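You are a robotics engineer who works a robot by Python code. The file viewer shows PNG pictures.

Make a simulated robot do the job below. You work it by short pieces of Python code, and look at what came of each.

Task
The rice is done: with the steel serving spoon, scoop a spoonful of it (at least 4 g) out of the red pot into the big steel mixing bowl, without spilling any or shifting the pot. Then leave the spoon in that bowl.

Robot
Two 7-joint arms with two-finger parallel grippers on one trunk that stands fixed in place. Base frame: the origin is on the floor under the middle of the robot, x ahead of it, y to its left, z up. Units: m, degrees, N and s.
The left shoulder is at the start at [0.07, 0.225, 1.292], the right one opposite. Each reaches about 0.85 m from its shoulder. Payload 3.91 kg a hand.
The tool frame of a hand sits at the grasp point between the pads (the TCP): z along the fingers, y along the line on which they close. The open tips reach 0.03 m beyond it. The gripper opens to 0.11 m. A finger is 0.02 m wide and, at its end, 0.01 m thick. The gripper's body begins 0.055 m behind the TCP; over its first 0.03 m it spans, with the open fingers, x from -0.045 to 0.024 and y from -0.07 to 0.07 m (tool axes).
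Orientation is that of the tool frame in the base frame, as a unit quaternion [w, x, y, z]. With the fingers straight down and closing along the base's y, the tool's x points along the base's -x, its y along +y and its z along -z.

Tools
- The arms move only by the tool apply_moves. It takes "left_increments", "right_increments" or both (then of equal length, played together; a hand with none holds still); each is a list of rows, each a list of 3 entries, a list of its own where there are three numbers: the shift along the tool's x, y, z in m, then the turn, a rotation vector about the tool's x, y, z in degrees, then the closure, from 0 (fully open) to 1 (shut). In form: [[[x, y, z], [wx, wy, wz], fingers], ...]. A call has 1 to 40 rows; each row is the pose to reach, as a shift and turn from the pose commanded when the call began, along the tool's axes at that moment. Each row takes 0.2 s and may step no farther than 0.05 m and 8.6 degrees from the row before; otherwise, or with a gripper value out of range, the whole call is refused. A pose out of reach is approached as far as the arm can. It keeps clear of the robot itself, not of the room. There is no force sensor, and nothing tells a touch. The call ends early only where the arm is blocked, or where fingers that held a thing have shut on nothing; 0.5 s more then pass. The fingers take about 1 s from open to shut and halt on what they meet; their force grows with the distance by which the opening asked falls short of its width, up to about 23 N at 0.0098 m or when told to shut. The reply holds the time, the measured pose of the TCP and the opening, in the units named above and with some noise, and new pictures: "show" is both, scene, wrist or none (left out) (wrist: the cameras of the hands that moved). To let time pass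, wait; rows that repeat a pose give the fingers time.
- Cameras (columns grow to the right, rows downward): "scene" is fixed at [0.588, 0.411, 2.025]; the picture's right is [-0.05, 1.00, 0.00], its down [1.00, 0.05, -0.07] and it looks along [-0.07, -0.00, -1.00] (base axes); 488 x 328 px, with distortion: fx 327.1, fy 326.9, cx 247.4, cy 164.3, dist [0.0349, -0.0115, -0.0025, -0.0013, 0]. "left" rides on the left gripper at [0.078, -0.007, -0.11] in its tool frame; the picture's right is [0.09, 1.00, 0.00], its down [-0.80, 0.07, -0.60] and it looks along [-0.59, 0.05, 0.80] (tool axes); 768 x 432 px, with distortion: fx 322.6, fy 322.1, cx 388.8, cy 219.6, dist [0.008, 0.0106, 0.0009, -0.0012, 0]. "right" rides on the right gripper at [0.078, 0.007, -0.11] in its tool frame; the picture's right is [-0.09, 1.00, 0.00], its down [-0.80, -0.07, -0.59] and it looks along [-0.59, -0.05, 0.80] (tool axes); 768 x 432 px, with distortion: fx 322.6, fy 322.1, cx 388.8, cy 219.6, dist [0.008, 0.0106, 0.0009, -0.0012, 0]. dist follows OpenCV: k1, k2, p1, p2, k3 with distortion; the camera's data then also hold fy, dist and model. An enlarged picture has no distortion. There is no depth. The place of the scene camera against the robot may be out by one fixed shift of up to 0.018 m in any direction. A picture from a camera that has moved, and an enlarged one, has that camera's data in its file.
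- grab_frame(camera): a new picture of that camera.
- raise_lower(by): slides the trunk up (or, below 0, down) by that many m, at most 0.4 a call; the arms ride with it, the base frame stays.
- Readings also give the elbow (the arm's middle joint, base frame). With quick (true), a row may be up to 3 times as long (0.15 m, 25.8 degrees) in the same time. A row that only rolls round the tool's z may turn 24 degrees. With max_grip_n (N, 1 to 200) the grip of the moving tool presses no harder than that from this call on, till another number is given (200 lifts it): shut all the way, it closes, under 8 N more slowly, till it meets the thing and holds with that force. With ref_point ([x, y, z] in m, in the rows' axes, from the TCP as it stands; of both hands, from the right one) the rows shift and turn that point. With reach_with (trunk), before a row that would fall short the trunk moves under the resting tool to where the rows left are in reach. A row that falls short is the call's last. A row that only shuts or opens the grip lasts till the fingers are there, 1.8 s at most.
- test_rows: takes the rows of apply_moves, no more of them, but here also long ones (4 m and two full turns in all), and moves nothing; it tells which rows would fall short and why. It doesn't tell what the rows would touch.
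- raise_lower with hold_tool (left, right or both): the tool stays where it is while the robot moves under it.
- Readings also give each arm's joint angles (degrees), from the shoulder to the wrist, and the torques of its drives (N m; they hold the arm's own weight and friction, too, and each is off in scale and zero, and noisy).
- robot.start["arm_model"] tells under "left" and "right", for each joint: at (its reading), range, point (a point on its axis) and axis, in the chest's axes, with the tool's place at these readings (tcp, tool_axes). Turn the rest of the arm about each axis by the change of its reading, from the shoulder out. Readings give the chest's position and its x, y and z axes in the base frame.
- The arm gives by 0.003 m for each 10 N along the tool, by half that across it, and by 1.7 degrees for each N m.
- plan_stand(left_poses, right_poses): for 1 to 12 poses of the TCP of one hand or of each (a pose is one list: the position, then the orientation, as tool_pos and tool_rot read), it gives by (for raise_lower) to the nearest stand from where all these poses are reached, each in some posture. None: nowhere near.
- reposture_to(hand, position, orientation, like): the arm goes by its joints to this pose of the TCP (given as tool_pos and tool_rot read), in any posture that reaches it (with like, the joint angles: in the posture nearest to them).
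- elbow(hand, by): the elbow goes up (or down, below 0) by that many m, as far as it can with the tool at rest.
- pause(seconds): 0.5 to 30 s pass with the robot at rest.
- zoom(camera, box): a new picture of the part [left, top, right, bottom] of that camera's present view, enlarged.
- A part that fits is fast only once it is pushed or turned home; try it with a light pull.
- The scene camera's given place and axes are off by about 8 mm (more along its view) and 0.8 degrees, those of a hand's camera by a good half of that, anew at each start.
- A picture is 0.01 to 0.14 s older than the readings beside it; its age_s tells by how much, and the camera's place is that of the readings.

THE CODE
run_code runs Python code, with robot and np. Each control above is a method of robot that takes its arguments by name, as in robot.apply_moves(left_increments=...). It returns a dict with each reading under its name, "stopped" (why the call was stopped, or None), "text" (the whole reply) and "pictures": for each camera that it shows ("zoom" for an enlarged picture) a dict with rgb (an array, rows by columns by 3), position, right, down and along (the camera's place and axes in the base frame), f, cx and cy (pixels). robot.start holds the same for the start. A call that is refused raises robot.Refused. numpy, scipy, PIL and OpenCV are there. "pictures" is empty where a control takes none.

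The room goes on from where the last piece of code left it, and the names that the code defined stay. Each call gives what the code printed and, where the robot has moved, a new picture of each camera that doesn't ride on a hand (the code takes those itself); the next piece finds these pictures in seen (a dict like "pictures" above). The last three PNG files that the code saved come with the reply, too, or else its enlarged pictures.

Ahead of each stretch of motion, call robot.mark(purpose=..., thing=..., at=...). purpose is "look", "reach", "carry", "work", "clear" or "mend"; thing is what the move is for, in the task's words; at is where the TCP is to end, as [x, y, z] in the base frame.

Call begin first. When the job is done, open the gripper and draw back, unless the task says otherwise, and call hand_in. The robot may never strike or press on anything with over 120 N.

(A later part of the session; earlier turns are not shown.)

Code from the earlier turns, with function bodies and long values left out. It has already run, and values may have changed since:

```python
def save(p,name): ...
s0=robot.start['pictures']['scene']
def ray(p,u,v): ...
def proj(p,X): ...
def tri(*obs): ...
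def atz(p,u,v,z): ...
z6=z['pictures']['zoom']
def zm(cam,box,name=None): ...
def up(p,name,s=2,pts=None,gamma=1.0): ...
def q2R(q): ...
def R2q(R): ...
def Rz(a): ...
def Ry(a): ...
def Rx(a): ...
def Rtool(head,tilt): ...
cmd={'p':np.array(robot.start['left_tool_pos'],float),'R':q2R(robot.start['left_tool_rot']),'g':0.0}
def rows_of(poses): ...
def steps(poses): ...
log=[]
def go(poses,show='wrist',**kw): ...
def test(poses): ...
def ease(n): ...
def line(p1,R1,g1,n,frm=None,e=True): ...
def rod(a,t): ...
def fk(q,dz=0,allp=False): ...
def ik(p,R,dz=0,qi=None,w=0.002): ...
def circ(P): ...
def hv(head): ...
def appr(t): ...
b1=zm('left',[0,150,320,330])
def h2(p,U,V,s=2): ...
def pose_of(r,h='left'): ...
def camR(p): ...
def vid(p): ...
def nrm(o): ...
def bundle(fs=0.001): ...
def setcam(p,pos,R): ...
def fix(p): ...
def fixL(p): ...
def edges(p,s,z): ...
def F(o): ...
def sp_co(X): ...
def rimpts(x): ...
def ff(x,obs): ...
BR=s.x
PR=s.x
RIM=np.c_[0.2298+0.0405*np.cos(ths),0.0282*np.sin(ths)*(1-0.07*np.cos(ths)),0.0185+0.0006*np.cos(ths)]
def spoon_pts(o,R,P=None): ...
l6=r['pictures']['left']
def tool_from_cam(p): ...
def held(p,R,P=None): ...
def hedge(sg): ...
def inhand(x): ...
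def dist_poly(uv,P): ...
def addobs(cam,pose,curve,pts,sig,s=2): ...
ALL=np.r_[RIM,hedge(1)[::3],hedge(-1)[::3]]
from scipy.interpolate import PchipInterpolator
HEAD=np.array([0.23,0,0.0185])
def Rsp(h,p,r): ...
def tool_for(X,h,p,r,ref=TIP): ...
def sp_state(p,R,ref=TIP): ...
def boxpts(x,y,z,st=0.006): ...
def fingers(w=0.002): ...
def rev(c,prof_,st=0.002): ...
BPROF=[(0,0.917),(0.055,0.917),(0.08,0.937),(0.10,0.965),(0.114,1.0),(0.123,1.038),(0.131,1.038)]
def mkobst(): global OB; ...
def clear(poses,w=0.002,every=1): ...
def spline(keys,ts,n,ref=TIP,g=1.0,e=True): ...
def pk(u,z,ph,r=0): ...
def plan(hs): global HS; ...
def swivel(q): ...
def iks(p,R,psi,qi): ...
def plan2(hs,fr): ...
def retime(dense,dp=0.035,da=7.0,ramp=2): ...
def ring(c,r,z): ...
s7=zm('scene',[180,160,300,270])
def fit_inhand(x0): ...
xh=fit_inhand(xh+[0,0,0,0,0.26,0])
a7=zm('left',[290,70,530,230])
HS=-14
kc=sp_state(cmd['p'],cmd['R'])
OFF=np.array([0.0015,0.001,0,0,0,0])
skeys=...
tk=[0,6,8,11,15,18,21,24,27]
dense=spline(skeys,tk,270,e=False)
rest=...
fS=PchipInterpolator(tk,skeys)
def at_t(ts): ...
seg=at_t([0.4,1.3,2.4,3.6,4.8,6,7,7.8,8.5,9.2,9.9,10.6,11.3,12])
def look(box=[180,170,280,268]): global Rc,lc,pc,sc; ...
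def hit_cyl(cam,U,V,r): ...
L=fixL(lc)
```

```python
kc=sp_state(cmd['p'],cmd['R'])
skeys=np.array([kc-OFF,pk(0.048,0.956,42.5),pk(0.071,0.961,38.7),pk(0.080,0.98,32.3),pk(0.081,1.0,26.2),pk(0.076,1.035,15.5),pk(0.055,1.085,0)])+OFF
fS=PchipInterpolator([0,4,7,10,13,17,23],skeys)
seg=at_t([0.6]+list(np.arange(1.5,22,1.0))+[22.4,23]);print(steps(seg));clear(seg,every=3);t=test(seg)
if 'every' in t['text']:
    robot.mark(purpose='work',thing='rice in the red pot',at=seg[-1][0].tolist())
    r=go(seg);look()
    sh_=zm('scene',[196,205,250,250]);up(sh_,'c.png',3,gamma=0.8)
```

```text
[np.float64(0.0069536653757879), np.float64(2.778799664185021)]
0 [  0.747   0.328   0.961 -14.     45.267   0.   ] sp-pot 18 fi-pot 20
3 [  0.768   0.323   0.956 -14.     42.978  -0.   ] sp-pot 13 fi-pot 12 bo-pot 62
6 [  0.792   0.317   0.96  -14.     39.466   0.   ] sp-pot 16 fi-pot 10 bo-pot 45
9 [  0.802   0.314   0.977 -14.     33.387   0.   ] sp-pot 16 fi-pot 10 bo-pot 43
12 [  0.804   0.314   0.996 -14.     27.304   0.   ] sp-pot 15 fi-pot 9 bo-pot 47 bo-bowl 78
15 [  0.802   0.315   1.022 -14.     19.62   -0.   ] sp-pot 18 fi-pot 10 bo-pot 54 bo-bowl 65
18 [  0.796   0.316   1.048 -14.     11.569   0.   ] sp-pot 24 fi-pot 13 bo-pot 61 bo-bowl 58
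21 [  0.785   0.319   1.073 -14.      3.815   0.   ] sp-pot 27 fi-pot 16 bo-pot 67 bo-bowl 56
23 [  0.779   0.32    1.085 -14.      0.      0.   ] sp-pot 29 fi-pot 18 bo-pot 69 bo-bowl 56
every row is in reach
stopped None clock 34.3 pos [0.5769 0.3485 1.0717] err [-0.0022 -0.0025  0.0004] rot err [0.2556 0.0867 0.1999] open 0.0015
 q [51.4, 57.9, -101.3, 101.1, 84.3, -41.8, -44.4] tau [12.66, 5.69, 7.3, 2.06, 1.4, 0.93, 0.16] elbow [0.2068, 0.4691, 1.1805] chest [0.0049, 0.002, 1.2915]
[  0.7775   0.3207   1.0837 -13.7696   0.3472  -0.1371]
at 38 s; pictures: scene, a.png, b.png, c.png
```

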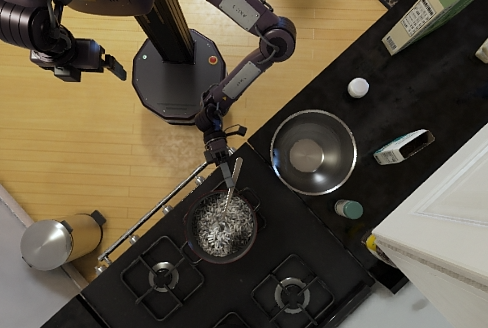

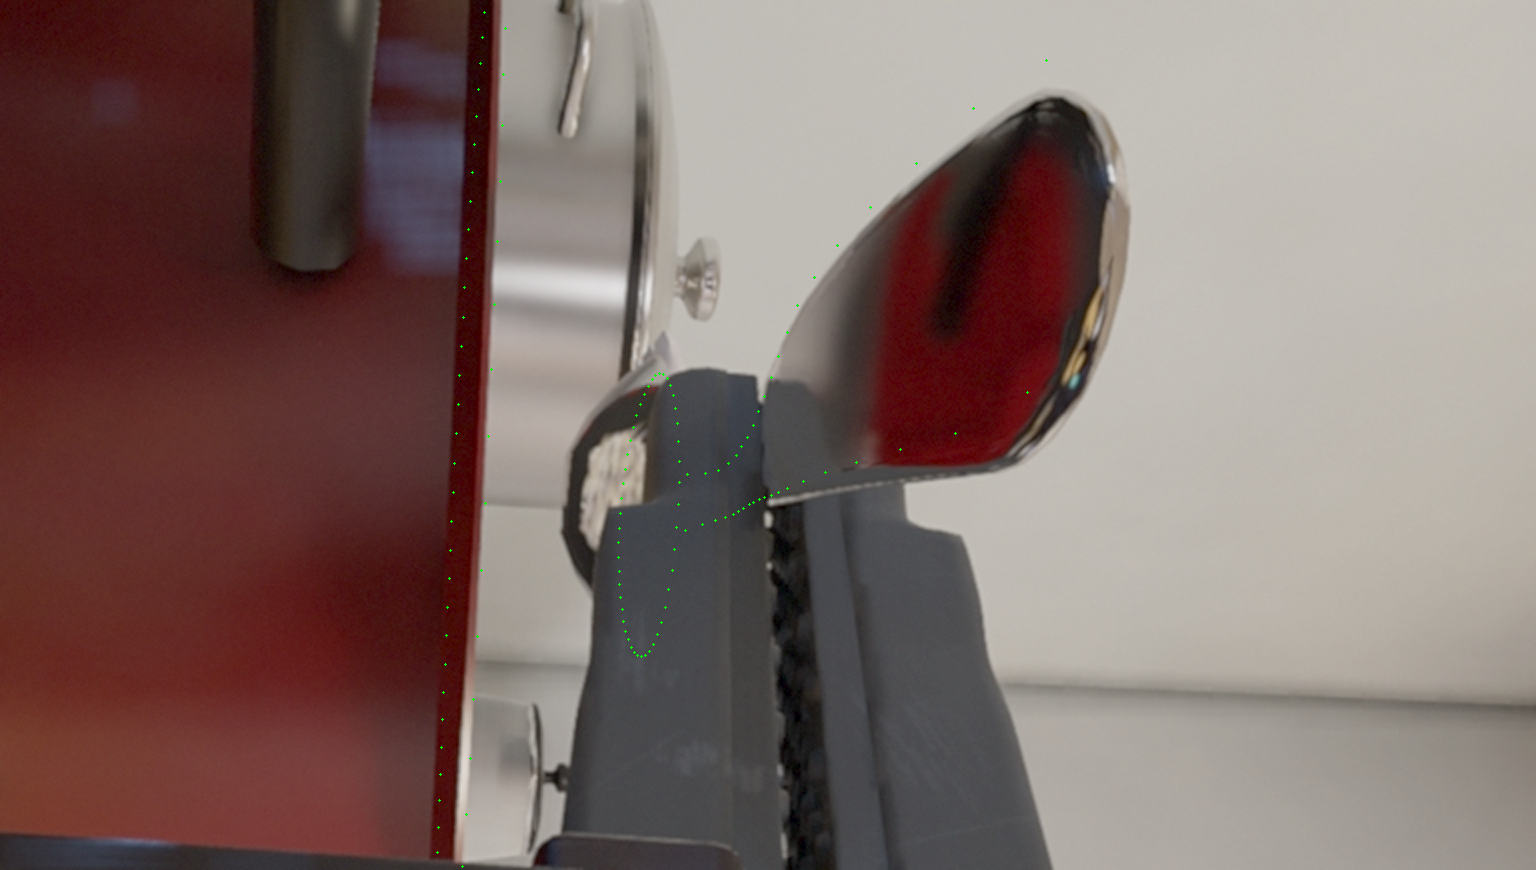

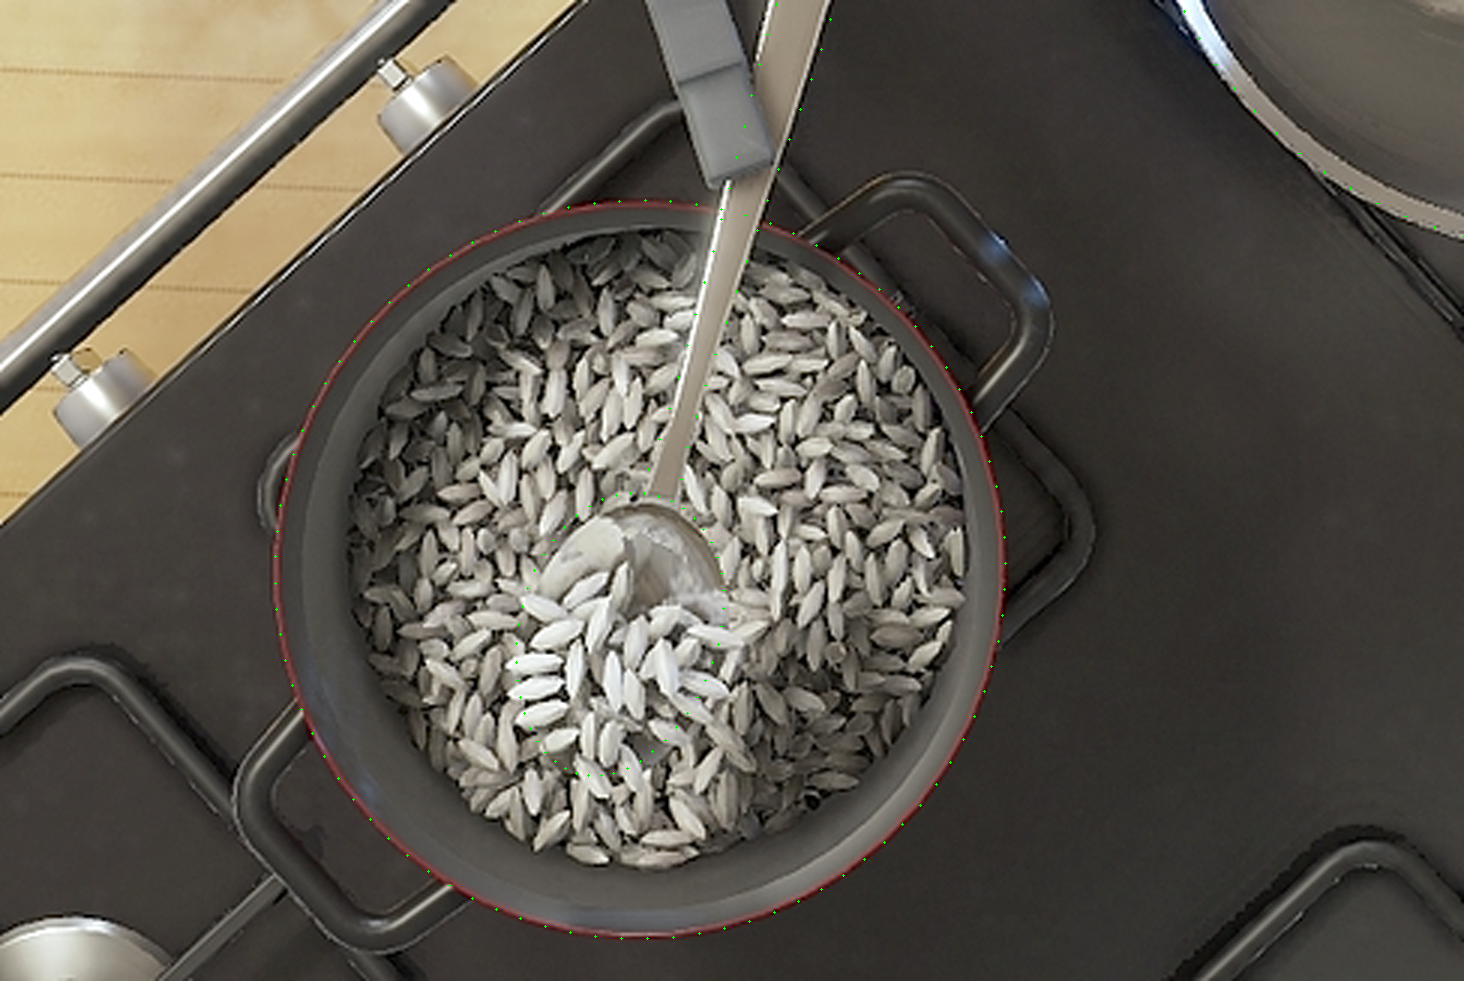

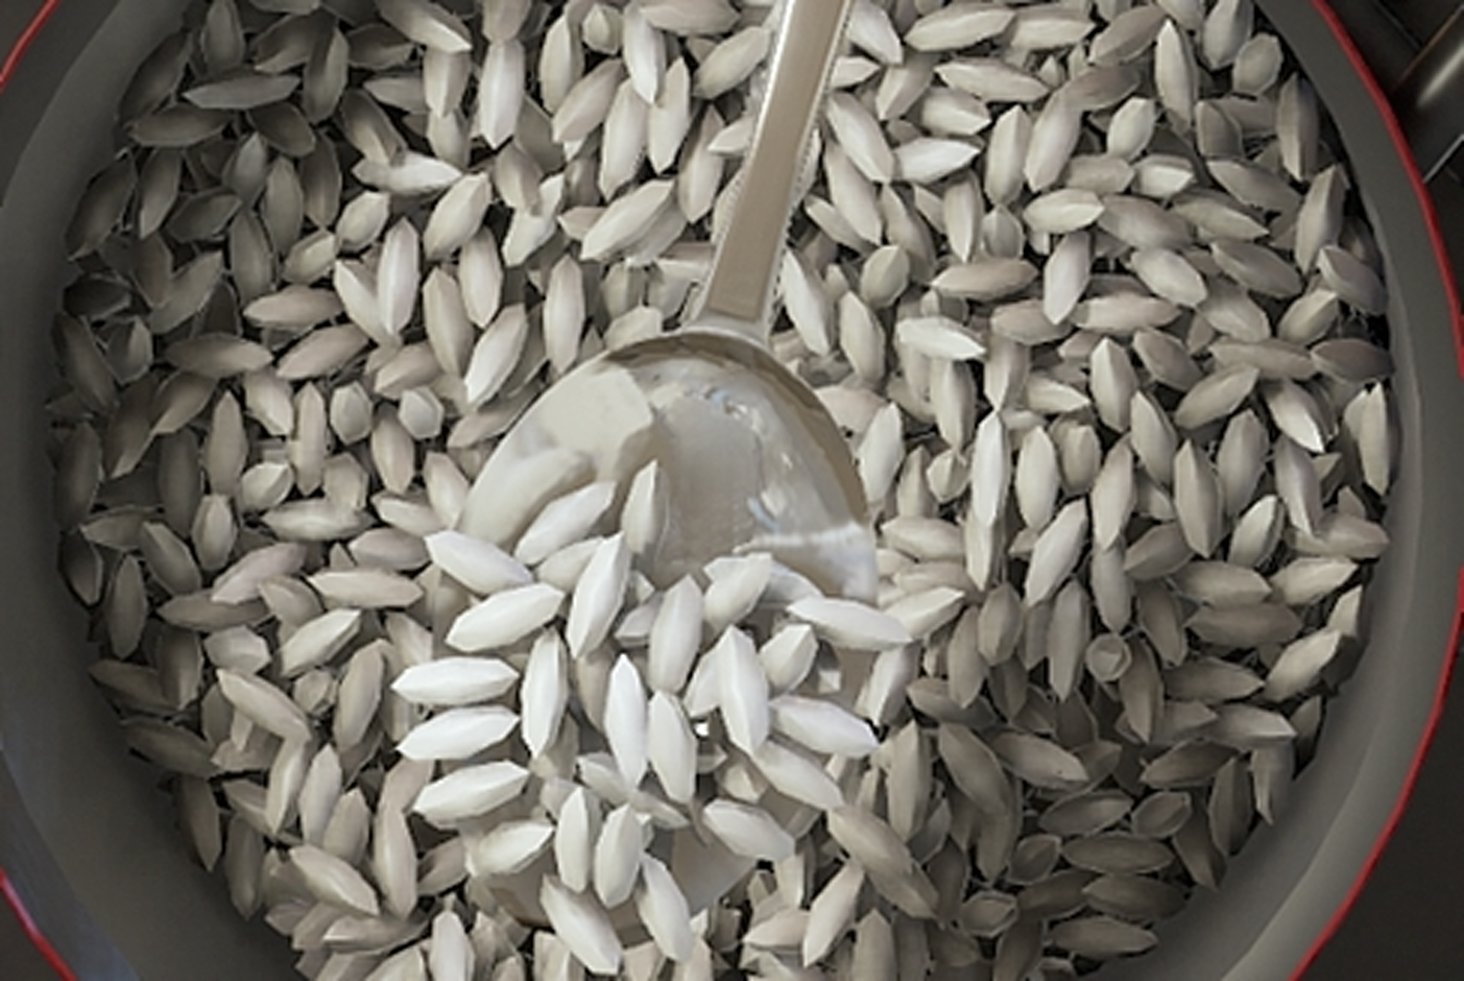

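```python
xh=xh+[0,0,0,0,np.radians(0.9),0];So,SR=inhand(xh)
RB=np.concatenate([ring(BR,r_,z_) for r_,z_ in BPROF[1:]])
up(l6,'a.png',2,proj(fixL(l6),RB),gamma=0.6)
sbw=zm('scene',[262,100,366,204]);up(sbw,'b.png',3,proj(fix(sbw),RB),gamma=0.7)
kc=sp_state(cmd['p'],cmd['R'],HEAD);print(kc)
def bk(u,z,ph,r,v=0): return [*(BR[:2]+u*hv(HB)[:2]+v*hv(HB+90)[:2]),z,HB,ph,r]
qn=np.array(log[-1]['left_joint angles'])
for HB in (-10,10,25):
    ck=[kc,[kc[0]-0.02,kc[1]+0.025,1.135,kc[3]+(HB-kc[3])*0.08,-6,0],[0.61,0.465,1.155,(kc[3]+HB)/2,-6,0],bk(0.015,1.15,-3,0,-0.015),bk(0,1.10,10,0),bk(0.01,1.03,26,-4),bk(0.015,0.985,36,-25),bk(0.02,0.968,38,-88)]
    de=spline(ck,[0,4,10,16,20,24,28,34],34,HEAD,e=False);print('HB',HB);test(de);clear(de,every=3)
    q=qn
    for i,(p,R,g) in enumerate(de):
        q,e=ik(p,R,0,q)
        if i in (3,9,15,23,33): print('  ',i,np.round(q),round(e,4),round(swivel(q)))
```

```text
[  0.7404   0.3322   1.0847 -13.1124  -0.0105  -0.1483]
HB -10
every row is in reach
0 [  0.778   0.326   1.102 -13.091  -2.126  -0.096] sp-pot 40 fi-pot 29 bo-pot 66 bo-bowl 53
3 [  0.759   0.348   1.139 -12.863  -6.     -0.   ] sp-pot 71 fi-pot 61 bo-pot 76 bo-bowl 36
6 [  0.712   0.395   1.154 -12.317  -6.     -0.   ] sp-bowl 71 fi-bowl 74 bo-bowl 19
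9 [  0.649   0.457   1.159 -11.556  -6.     -0.   ] sp-bowl 74 fi-bowl 58 bo-bowl 14
12 [  0.584   0.526   1.158 -10.6    -5.183  -0.   ] sp-bowl 79 fi-bowl 60 bo-bowl 24
15 [  0.54    0.577   1.152 -10.     -3.     -0.   ] fi-bowl 74 bo-bowl 51
18 [  0.529   0.593   1.112 -10.      6.122   0.   ] fi-bowl 67 bo-bowl 69
21 [  0.53    0.594   1.052 -10.     18.255  -1.16 ] sp-bowl 58 fi-bowl 48 bo-bowl 74
24 [  0.534   0.593   0.997 -10.     29.177  -6.942] sp-bowl 36 fi-bowl 26 bo-bowl 63
27 [  0.535   0.593   0.962 -10.     36.    -25.   ] sp-bowl 25 fi-bowl 16 bo-bowl 55
30 [  0.537   0.593   0.949 -10.     37.465 -51.398] sp-bowl 20 fi-bowl 17 bo-bowl 57
33 [  0.539   0.593   0.943 -10.     38.    -88.   ] sp-bowl 18 fi-bowl 27
   3 [ -9.  27. -10. 111.  39.  -7. -67.] 0.0 32
   9 [-29.  12.  27. 124.   9.  -0. -62.] 0.0 30
   15 [-26.   2.  64. 119. -28.   8. -54.] 0.0 28
   23 [-22.  10.  70. 120. -48. -20. -57.] 0.0 27
   33 [-58.  77.  72.  93. -84.  -9.  73.] 0.0001 86
HB 10
left hand would fall short: row 34 (row 34: the arm would meet the robot's body; short by 0.001 m and 3.0 degrees; another posture of the arm reaches the last pose; with reach_with the robot looks for a place from which the rows are in reach)
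0 [  0.778   0.326   1.102 -12.953  -2.126  -0.096] sp-pot 40 fi-pot 29 bo-pot 66 bo-bowl 54
3 [  0.759   0.349   1.139 -11.263  -6.     -0.   ] sp-pot 71 fi-pot 60 bo-pot 75 bo-bowl 43
6 [ 0.712  0.398  1.154 -7.209 -6.    -0.   ] sp-bowl 77 bo-bowl 40
9 [ 0.65   0.464  1.159 -1.556 -6.    -0.   ] sp-bowl 78 fi-bowl 68 bo-bowl 44
12 [ 0.589  0.542  1.158  5.541 -5.183 -0.   ] fi-bowl 65 bo-bowl 42
15 [ 0.545  0.596  1.152 10.    -3.    -0.   ] fi-bowl 74 bo-bowl 51
18 [ 0.529  0.607  1.112 10.     6.122 -0.   ] fi-bowl 67 bo-bowl 69
21 [ 0.53   0.609  1.052 10.    18.255 -1.16 ] sp-bowl 58 fi-bowl 48 bo-bowl 74
24 [ 0.534  0.61   0.997 10.    29.177 -6.942] sp-bowl 36 fi-bowl 26 bo-bowl 63
27 [  0.535   0.61    0.962  10.     36.    -25.   ] sp-bowl 25 fi-bowl 15 bo-bowl 55
30 [  0.537   0.61    0.949  10.     37.465 -51.398] sp-bowl 20 fi-bowl 17 bo-bowl 57
33 [  0.539   0.611   0.943  10.     38.    -88.   ] sp-bowl 18 fi-bowl 27
   3 [ -8.  25. -10. 111.  41.  -7. -70.] 0.0 29
   9 [-29.  24.   6. 126.  42.  -7. -69.] 0.0 37
   15 [-39.   6.  31. 131.  25.  -6. -67.] 0.0 34
   23 [-33.   5.  41. 134.   5. -40. -74.] 0.0 29
   33 [  18.   15.   46.  111.    2. -114.  -36.] 0.0 -3
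HB 25
left hand would fall short: row 30, 31, 32, 33, 34 (row 30: the arm would meet the robot's body; short by 0.005 m and 12.0 degrees; another posture of the arm reaches the last pose; with reach_with the robot looks for a place from which the rows are in reach)
0 [  0.778   0.326   1.102 -12.85   -2.126  -0.096] sp-pot 40 fi-pot 29 bo-pot 66 bo-bowl 54
3 [  0.76    0.35    1.139 -10.063  -6.     -0.   ] sp-pot 71 fi-pot 60 bo-pot 74 bo-bowl 49
6 [ 0.712  0.401  1.154 -3.377 -6.    -0.   ] bo-bowl 57
9 [ 0.65   0.469  1.159  5.944 -6.    -0.   ] fi-bowl 76 bo-bowl 66
12 [ 0.589  0.554  1.158 17.647 -5.183 -0.   ] fi-bowl 71 bo-bowl 56
15 [ 0.544  0.611  1.152 25.    -3.    -0.   ] fi-bowl 74 bo-bowl 51
18 [ 0.526  0.617  1.112 25.     6.122  0.   ] fi-bowl 67 bo-bowl 69
21 [ 0.527  0.62   1.052 25.    18.255 -1.16 ] sp-bowl 58 fi-bowl 48 bo-bowl 74
24 [ 0.531  0.621  0.997 25.    29.177 -6.942] sp-bowl 36 fi-bowl 26 bo-bowl 63
27 [  0.531   0.622   0.962  25.     36.    -25.   ] sp-bowl 25 fi-bowl 16 bo-bowl 55
30 [  0.533   0.623   0.949  25.     37.465 -51.398] sp-bowl 20 fi-bowl 17 bo-bowl 57
33 [  0.535   0.624   0.943  25.     38.    -88.   ] sp-bowl 18 fi-bowl 27
   3 [ -7.  23. -11. 110.  42.  -7. -72.] 0.0 27
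   9 [-22.  16.  -1. 125.  50.  -5. -82.] 0.0 23
   15 [-25.   8.  10. 129.  55.  -7. -90.] 0.0 20
   23 [ -18.    7.   14.  133.   60.  -39. -115.] 0.0 15
   33 [ 109.  -10.  101.  108.   63.    1. -161.] 0.0 -117
at 46 s; pictures: scene, a.png, b.png
```

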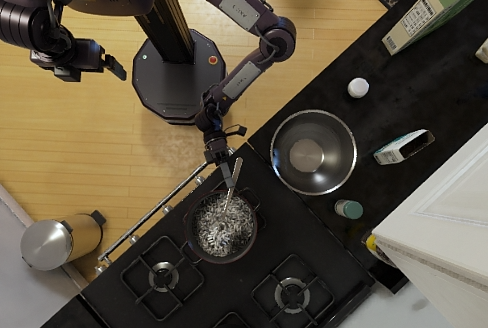

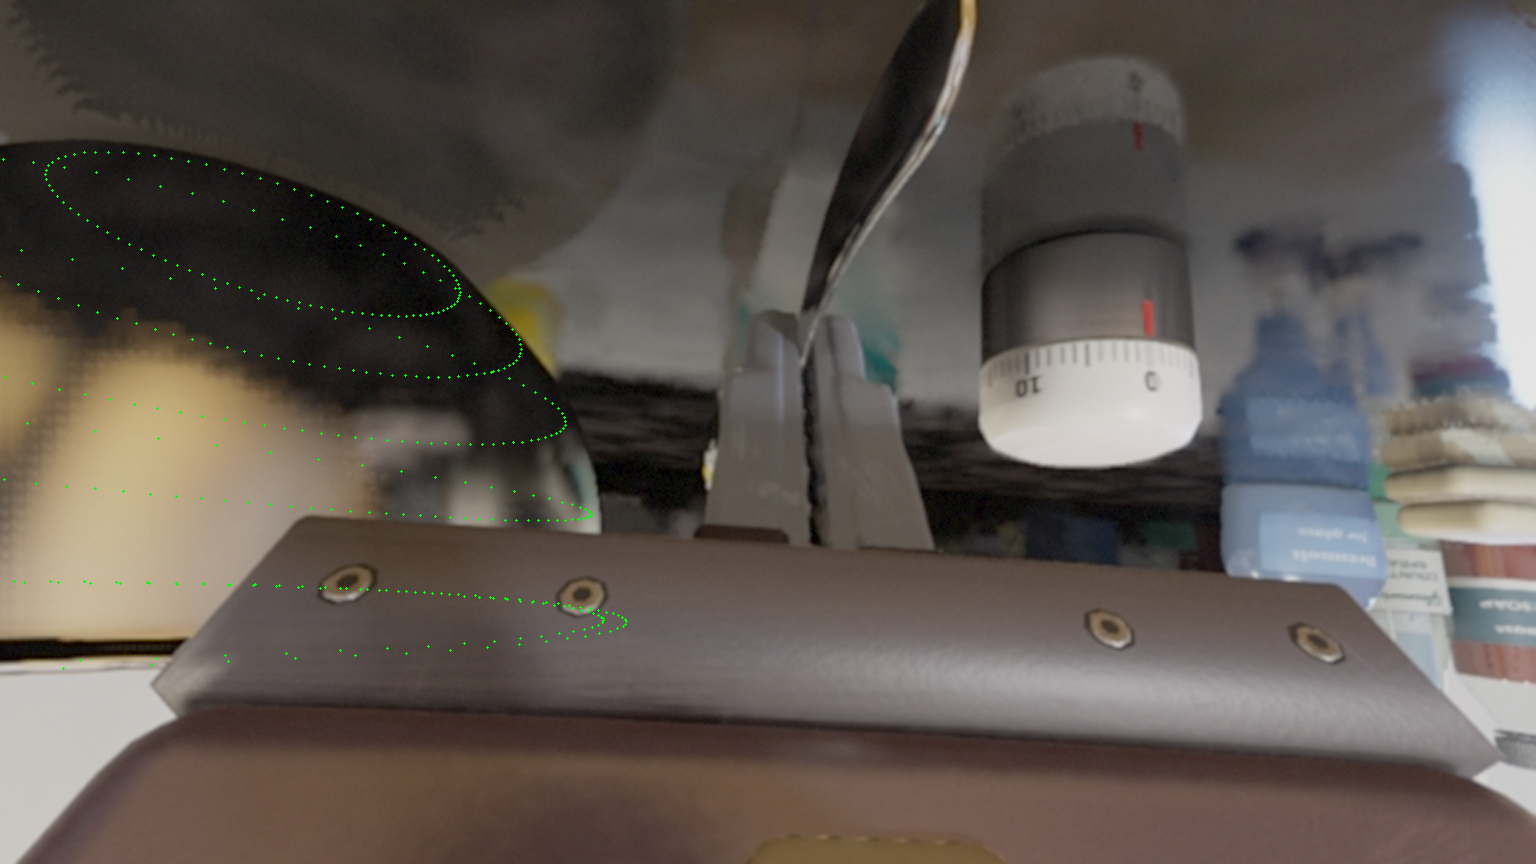

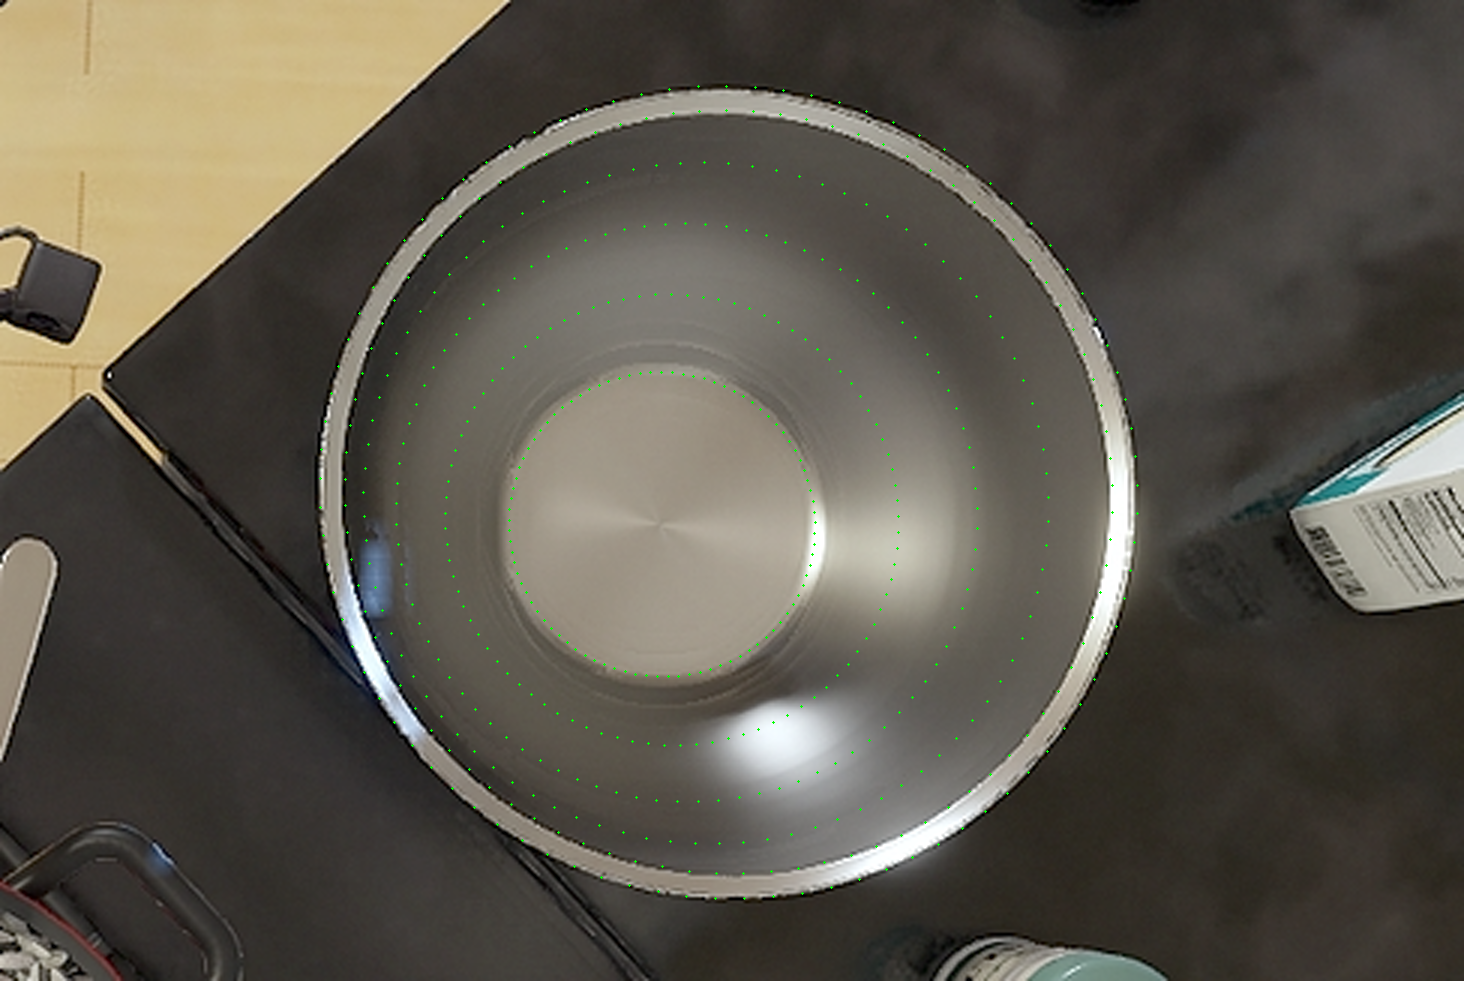

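```python
HB=-10
ck=[kc,[kc[0]-0.015,kc[1]+0.015,1.138,-12,-5,-1],[0.615,0.46,1.168,-8,-5,-1],bk(0.015,1.155,-3,-1,-0.02),bk(0,1.115,6,0)]
de=spline(ck,[0,4,14,24,27],270,HEAD,e=False)
carry=retime(de,dp=0.019,da=3,ramp=5);print(len(carry),steps(carry));clear(carry,every=3)
tail=spline([bk(0,1.115,6,0),bk(0.01,1.03,26,-4),bk(0.015,0.985,36,-25),bk(0.02,0.968,38,-88)],[0,4,8,14],7,HEAD,e=False)
test(carry+tail)
look()
```

```text
28 [np.float64(0.018669490481187528), np.float64(2.653032944236482)]
0 [  0.779   0.323   1.088 -13.074  -0.264  -0.191] sp-pot 31 fi-pot 20 bo-pot 69 bo-bowl 56
3 [  0.771   0.331   1.127 -12.444  -4.025  -0.834] sp-pot 60 fi-pot 49 bo-pot 69 bo-bowl 53
6 [  0.737   0.368   1.157 -10.523  -5.     -1.   ] bo-bowl 44
9 [ 0.697  0.41   1.168 -8.834 -5.    -1.   ] bo-bowl 45
12 [ 0.657  0.452  1.172 -8.004 -5.    -1.   ] fi-bowl 78 bo-bowl 36
15 [ 0.617  0.49   1.171 -8.41  -4.857 -1.   ] fi-bowl 75 bo-bowl 28
18 [ 0.578  0.527  1.167 -9.25  -4.381 -1.   ] fi-bowl 75 bo-bowl 37
21 [ 0.542  0.567  1.159 -9.981 -3.243 -1.   ] fi-bowl 79 bo-bowl 54
24 [  0.529   0.59    1.125 -10.      3.364  -0.301] fi-bowl 71 bo-bowl 66
27 [  0.528   0.595   1.111 -10.      6.      0.   ] fi-bowl 67 bo-bowl 69
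every row is in reach
[  0.7782   0.3233   1.0838 -12.8931   0.3326  -0.281 ]
at 53 s; pictures: scene, a.png, b.png
```

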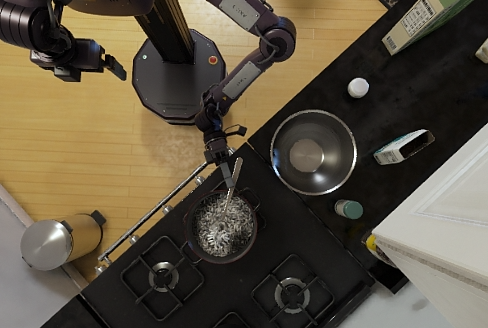

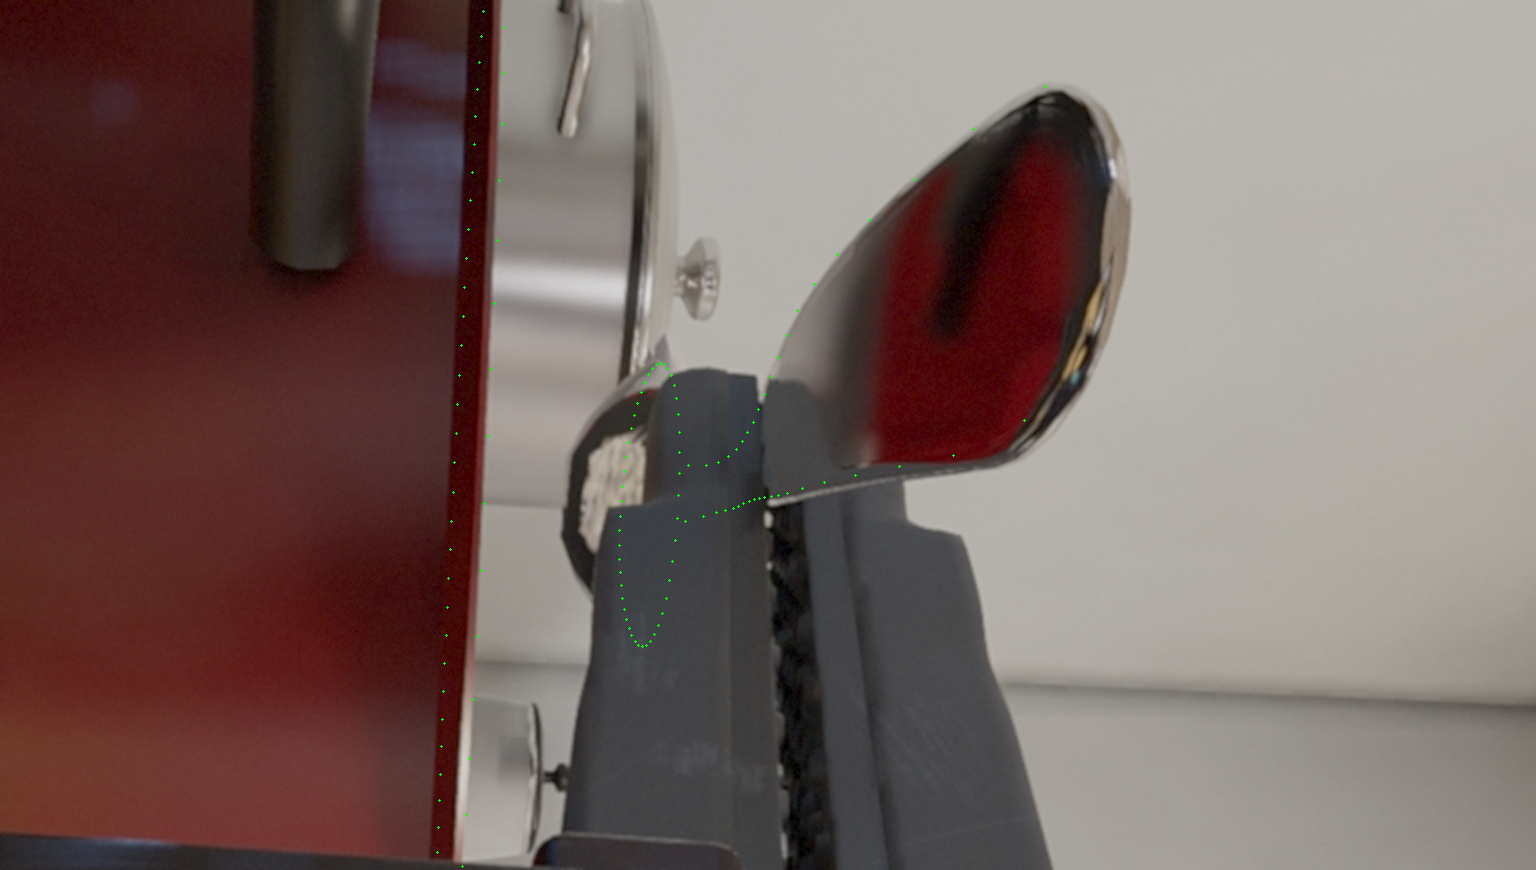

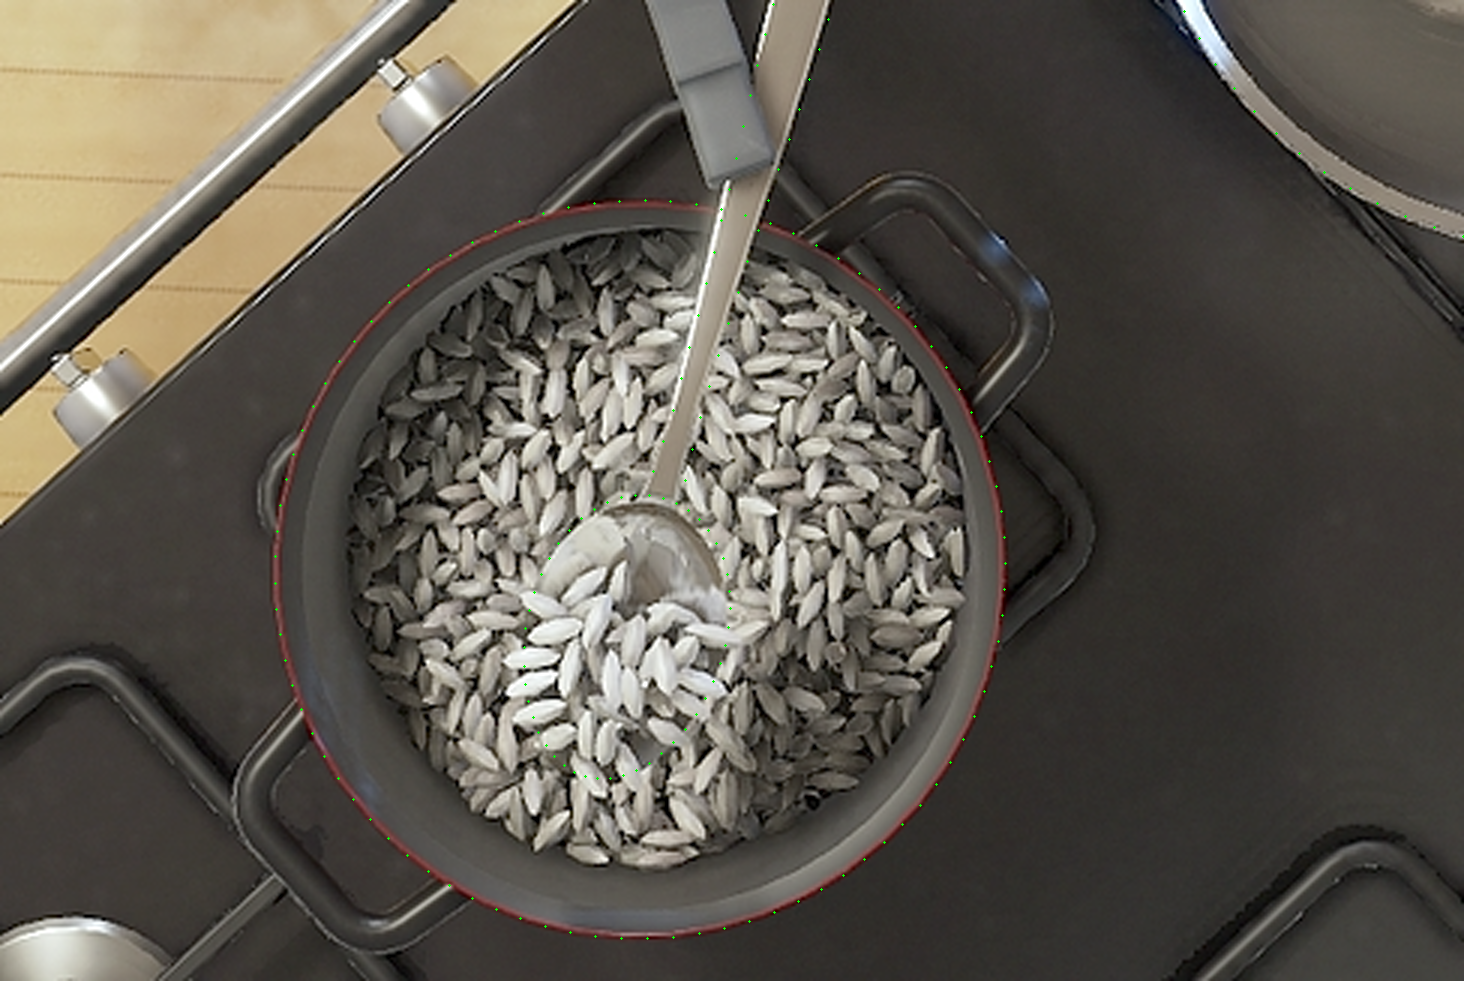

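```python
kc=sp_state(cmd['p'],cmd['R'],HEAD)
k1=np.array([PR[0]+0.006,PR[1]+0.003,1.128,kc[3],-13,-3])
ks=[kc+(k1-kc)*t for t in (0.12,0.4,0.72,0.93)]+[k1+np.r_[a*hv(kc[3]),0,0,0] for a in (-0.006,0.006,-0.006,0.006,-0.006,0.0)]
seg=[(*tool_for(k[:3],*k[3:],ref=HEAD),1.0) for k in ks];print(steps(seg));clear(seg,every=2);t=test(seg)
if 'every' in t['text']:
    robot.mark(purpose='work',thing='spoonful of rice',at=seg[-1][0].tolist())
    r=go(seg);look()
    sh_=zm('scene',[196,205,250,250]);up(sh_,'c.png',3,proj(fix(sh_),held(pc,Rc,RIM)),gamma=0.8)
```

```text
[np.float64(0.011999999999999914), np.float64(4.255581937588282)]
0 [  0.778   0.324   1.091 -13.112  -1.569  -0.49 ] sp-pot 31 fi-pot 20 bo-pot 68 bo-bowl 56
2 [  0.771   0.326   1.123 -13.112  -9.363  -2.202] sp-pot 40 fi-pot 29 bo-pot 62 bo-bowl 56
4 [  0.762   0.328   1.137 -13.112 -13.     -3.   ] sp-pot 46 fi-pot 35 bo-pot 63 bo-bowl 56
6 [  0.762   0.328   1.137 -13.112 -13.     -3.   ] sp-pot 46 fi-pot 35 bo-pot 63 bo-bowl 56
8 [  0.762   0.328   1.137 -13.112 -13.     -3.   ] sp-pot 46 fi-pot 35 bo-pot 63 bo-bowl 56
9 [  0.768   0.327   1.137 -13.112 -13.     -3.   ] sp-pot 43 fi-pot 32 bo-pot 58 bo-bowl 56
every row is in reach
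stopped None clock 55.8 pos [0.5725 0.3497 1.0799] err [-0.0027 -0.0026  0.0003] rot err [ 0.1349 -0.0003  0.1441] open 0.0015
 q [22.7, 50.4, -64.4, 98.0, 79.0, -20.8, -44.0] tau [11.27, 7.21, 6.93, 4.46, 1.29, 1.02, 0.09] elbow [0.1546, 0.4458, 1.1055] chest [0.0049, 0.0019, 1.2913]
[  0.7664   0.3263   1.1391 -13.0499 -12.9576  -2.9519]
at 59 s; pictures: scene, a.png, b.png, c.png
```

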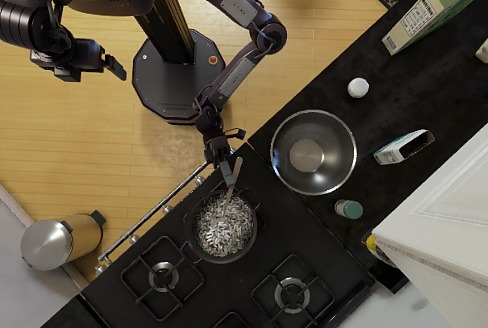

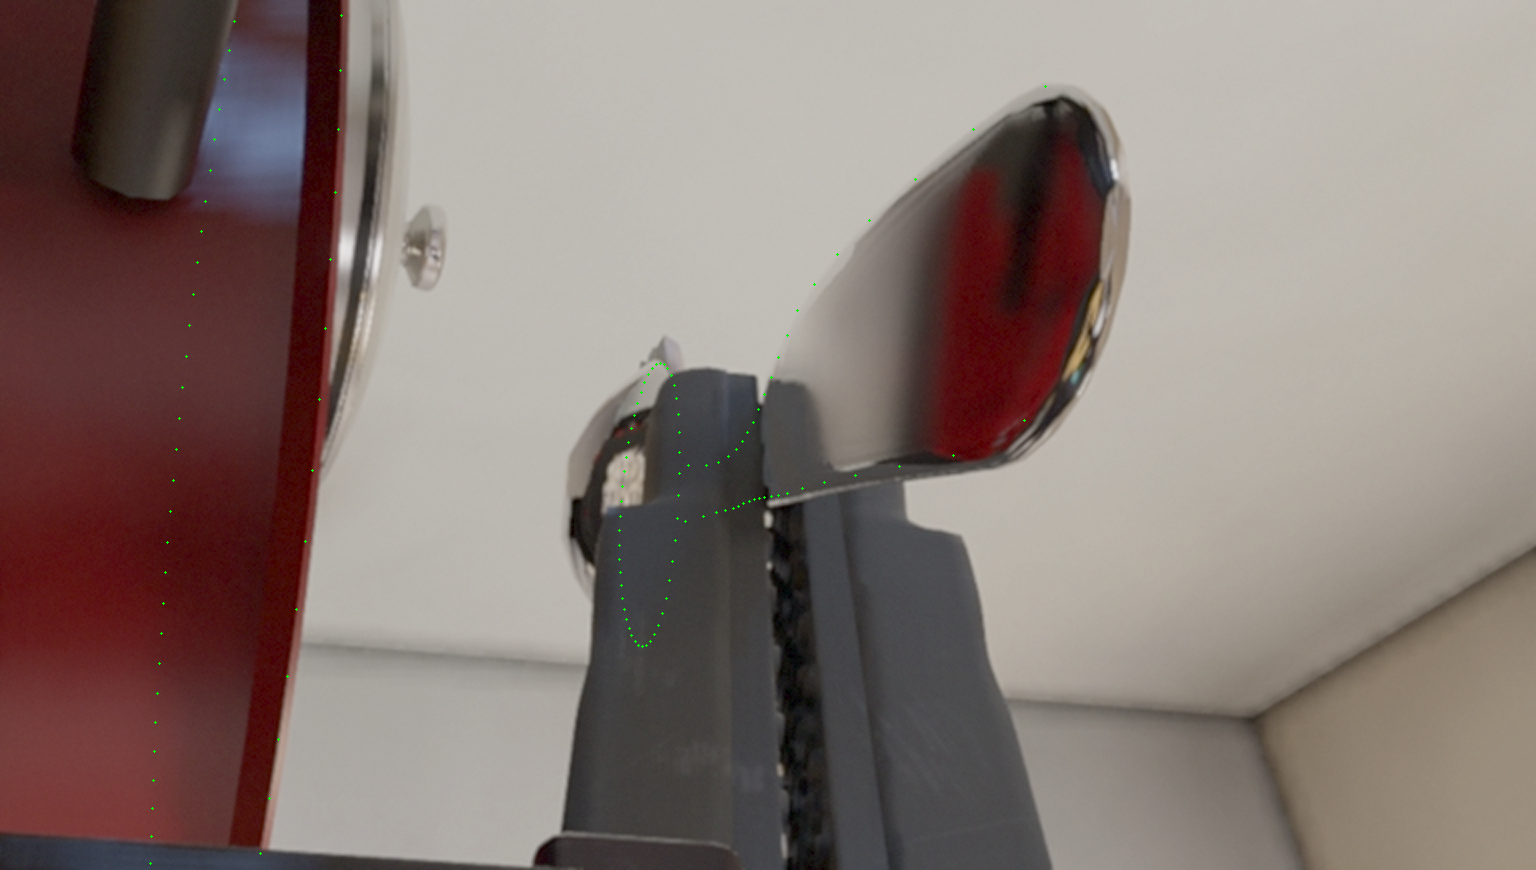

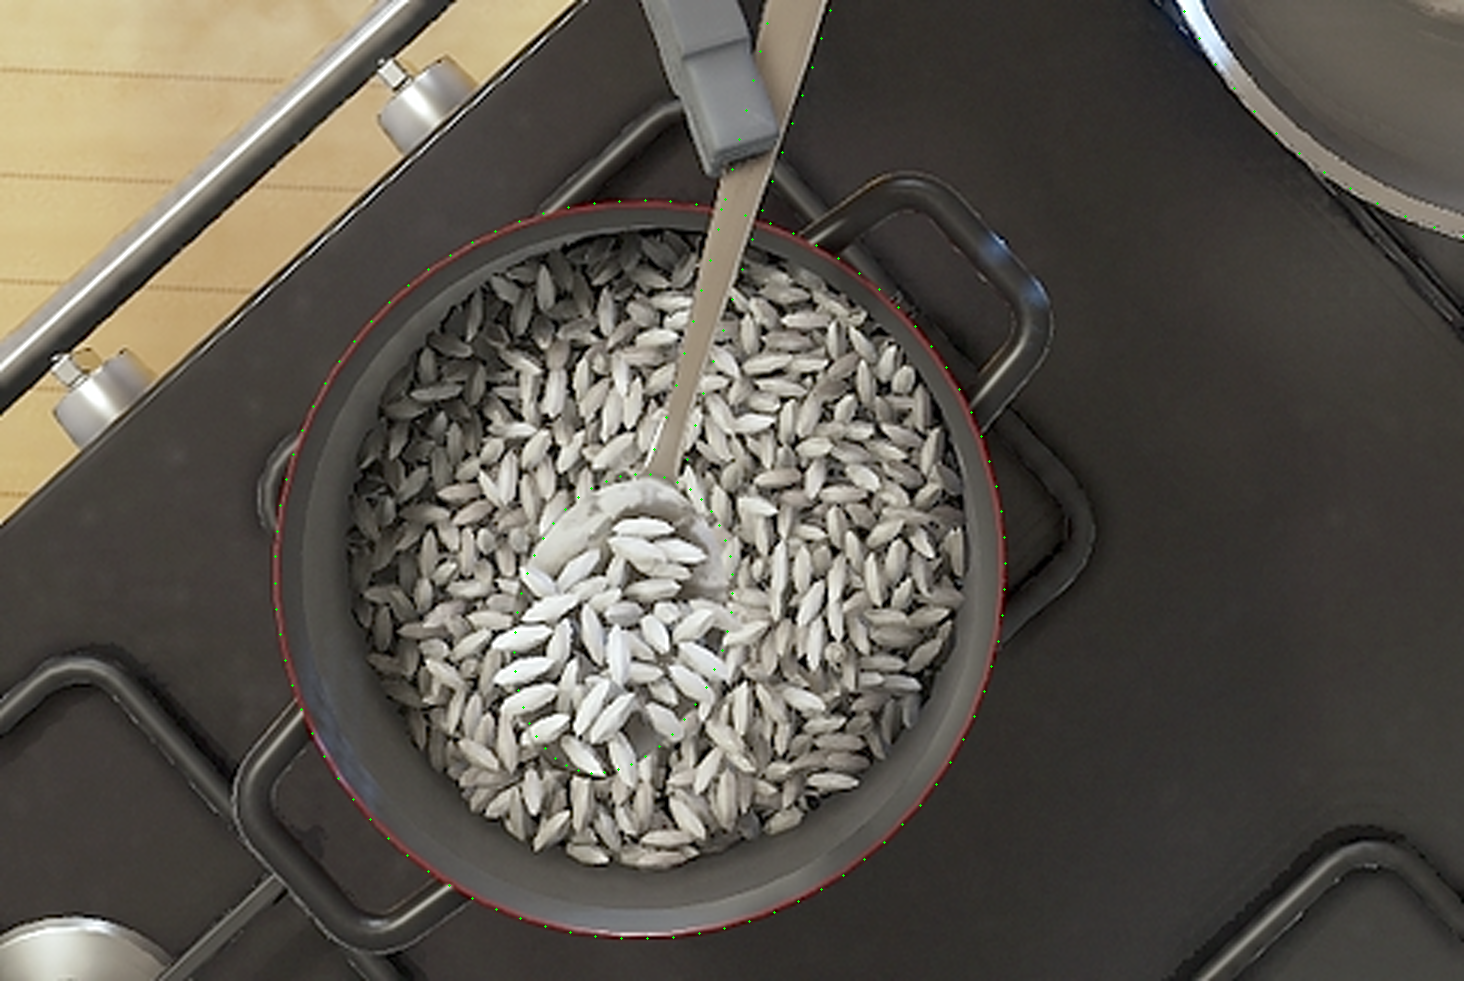

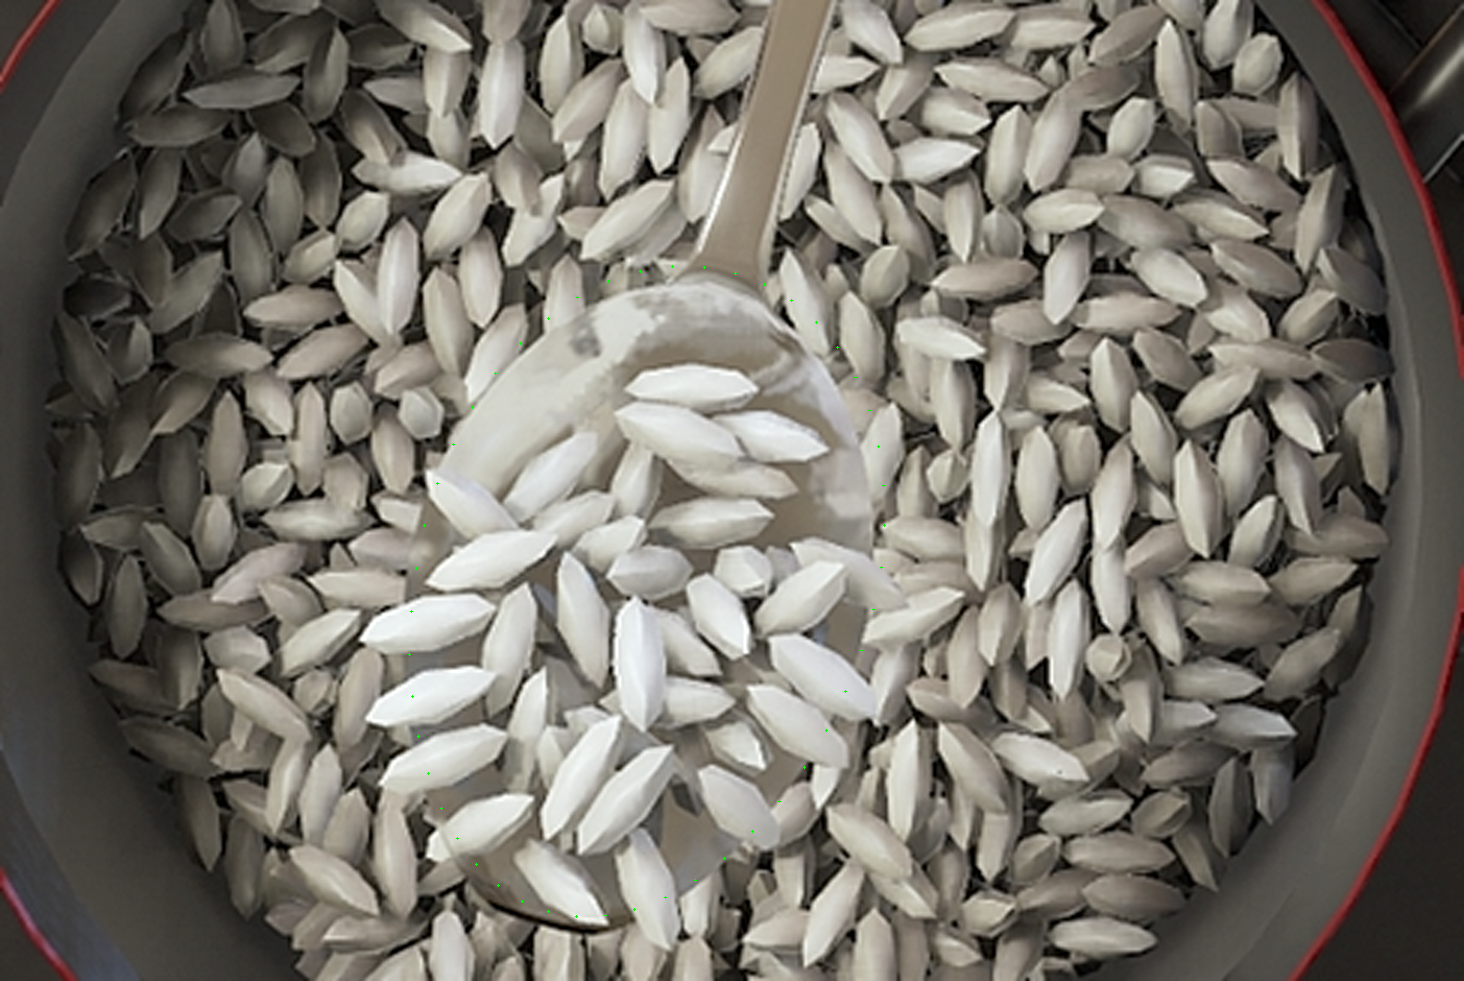

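```python
kc=sp_state(cmd['p'],cmd['R'],HEAD)
ck=[kc,[kc[0]-0.025,kc[1]+0.027,1.158,-11.5,-9,-3],[0.615,0.46,1.176,-8,-7,-2.5],bk(0.015,1.16,-4,-2,-0.02),bk(0,1.115,6,-1)]
carry=retime(spline(ck,[0,4,13,23,26],260,HEAD,e=False),dp=0.019,da=3,ramp=5);print(len(carry),steps(carry));clear(carry,every=3)
t=test(carry+tail)
if 'every' in t['text']:
    robot.mark(purpose='carry',thing='spoonful of rice',at=carry[-1][0].tolist())
    r=go(carry);look([262,85,372,204])
    u,v=proj(fix(s0),held(pc,Rc,HEAD[None]))[0]
    sh_=zm('scene',[u-27,v-20,u+27,v+20]);up(sh_,'c.png',3,proj(fix(sh_),held(pc,Rc,RIM)),gamma=0.8)
```

```text
28 [np.float64(0.01833178938807717), np.float64(2.7688141171313383)]
0 [  0.767   0.328   1.138 -13.062 -12.846  -3.   ] sp-pot 45 fi-pot 34 bo-pot 59 bo-bowl 56
3 [  0.757   0.339   1.153 -12.314 -10.614  -3.   ] sp-pot 71 fi-pot 59 bo-pot 71 bo-bowl 51
6 [  0.726   0.375   1.171 -10.498  -8.316  -2.948] bo-bowl 40
9 [ 0.687  0.418  1.179 -8.664 -7.603 -2.704] bo-bowl 42
12 [ 0.649  0.46   1.181 -8.012 -6.891 -2.478] bo-bowl 35
15 [ 0.611  0.497  1.179 -8.548 -6.304 -2.363] fi-bowl 78 bo-bowl 30
18 [ 0.573  0.533  1.174 -9.388 -5.653 -2.255] fi-bowl 78 bo-bowl 40
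21 [  0.539   0.573   1.163 -10.     -3.956  -1.994] bo-bowl 56
24 [  0.529   0.591   1.125 -10.      3.407  -1.254] fi-bowl 71 bo-bowl 67
27 [  0.528   0.595   1.111 -10.      6.     -1.   ] fi-bowl 67 bo-bowl 70
every row is in reach
stopped None clock 70.0 pos [0.324 0.61  1.119] err [-0.0018 -0.0014  0.0002] rot err [ 0.146  -0.0197  0.0081] open 0.0015
 q [-62.7, 23.3, 52.6, 121.0, 7.7, 6.5, -33.0] tau [-3.23, 5.84, 8.31, 5.05, 1.96, 0.71, 0.16] elbow [-0.1633, 0.3589, 1.1597] chest [0.0015, 0.0042, 1.2934]
[ 0.5267  0.5935  1.1118 -9.9533  6.0458 -1.159 ]
at 74 s; pictures: scene, a.png, b.png, c.png
```

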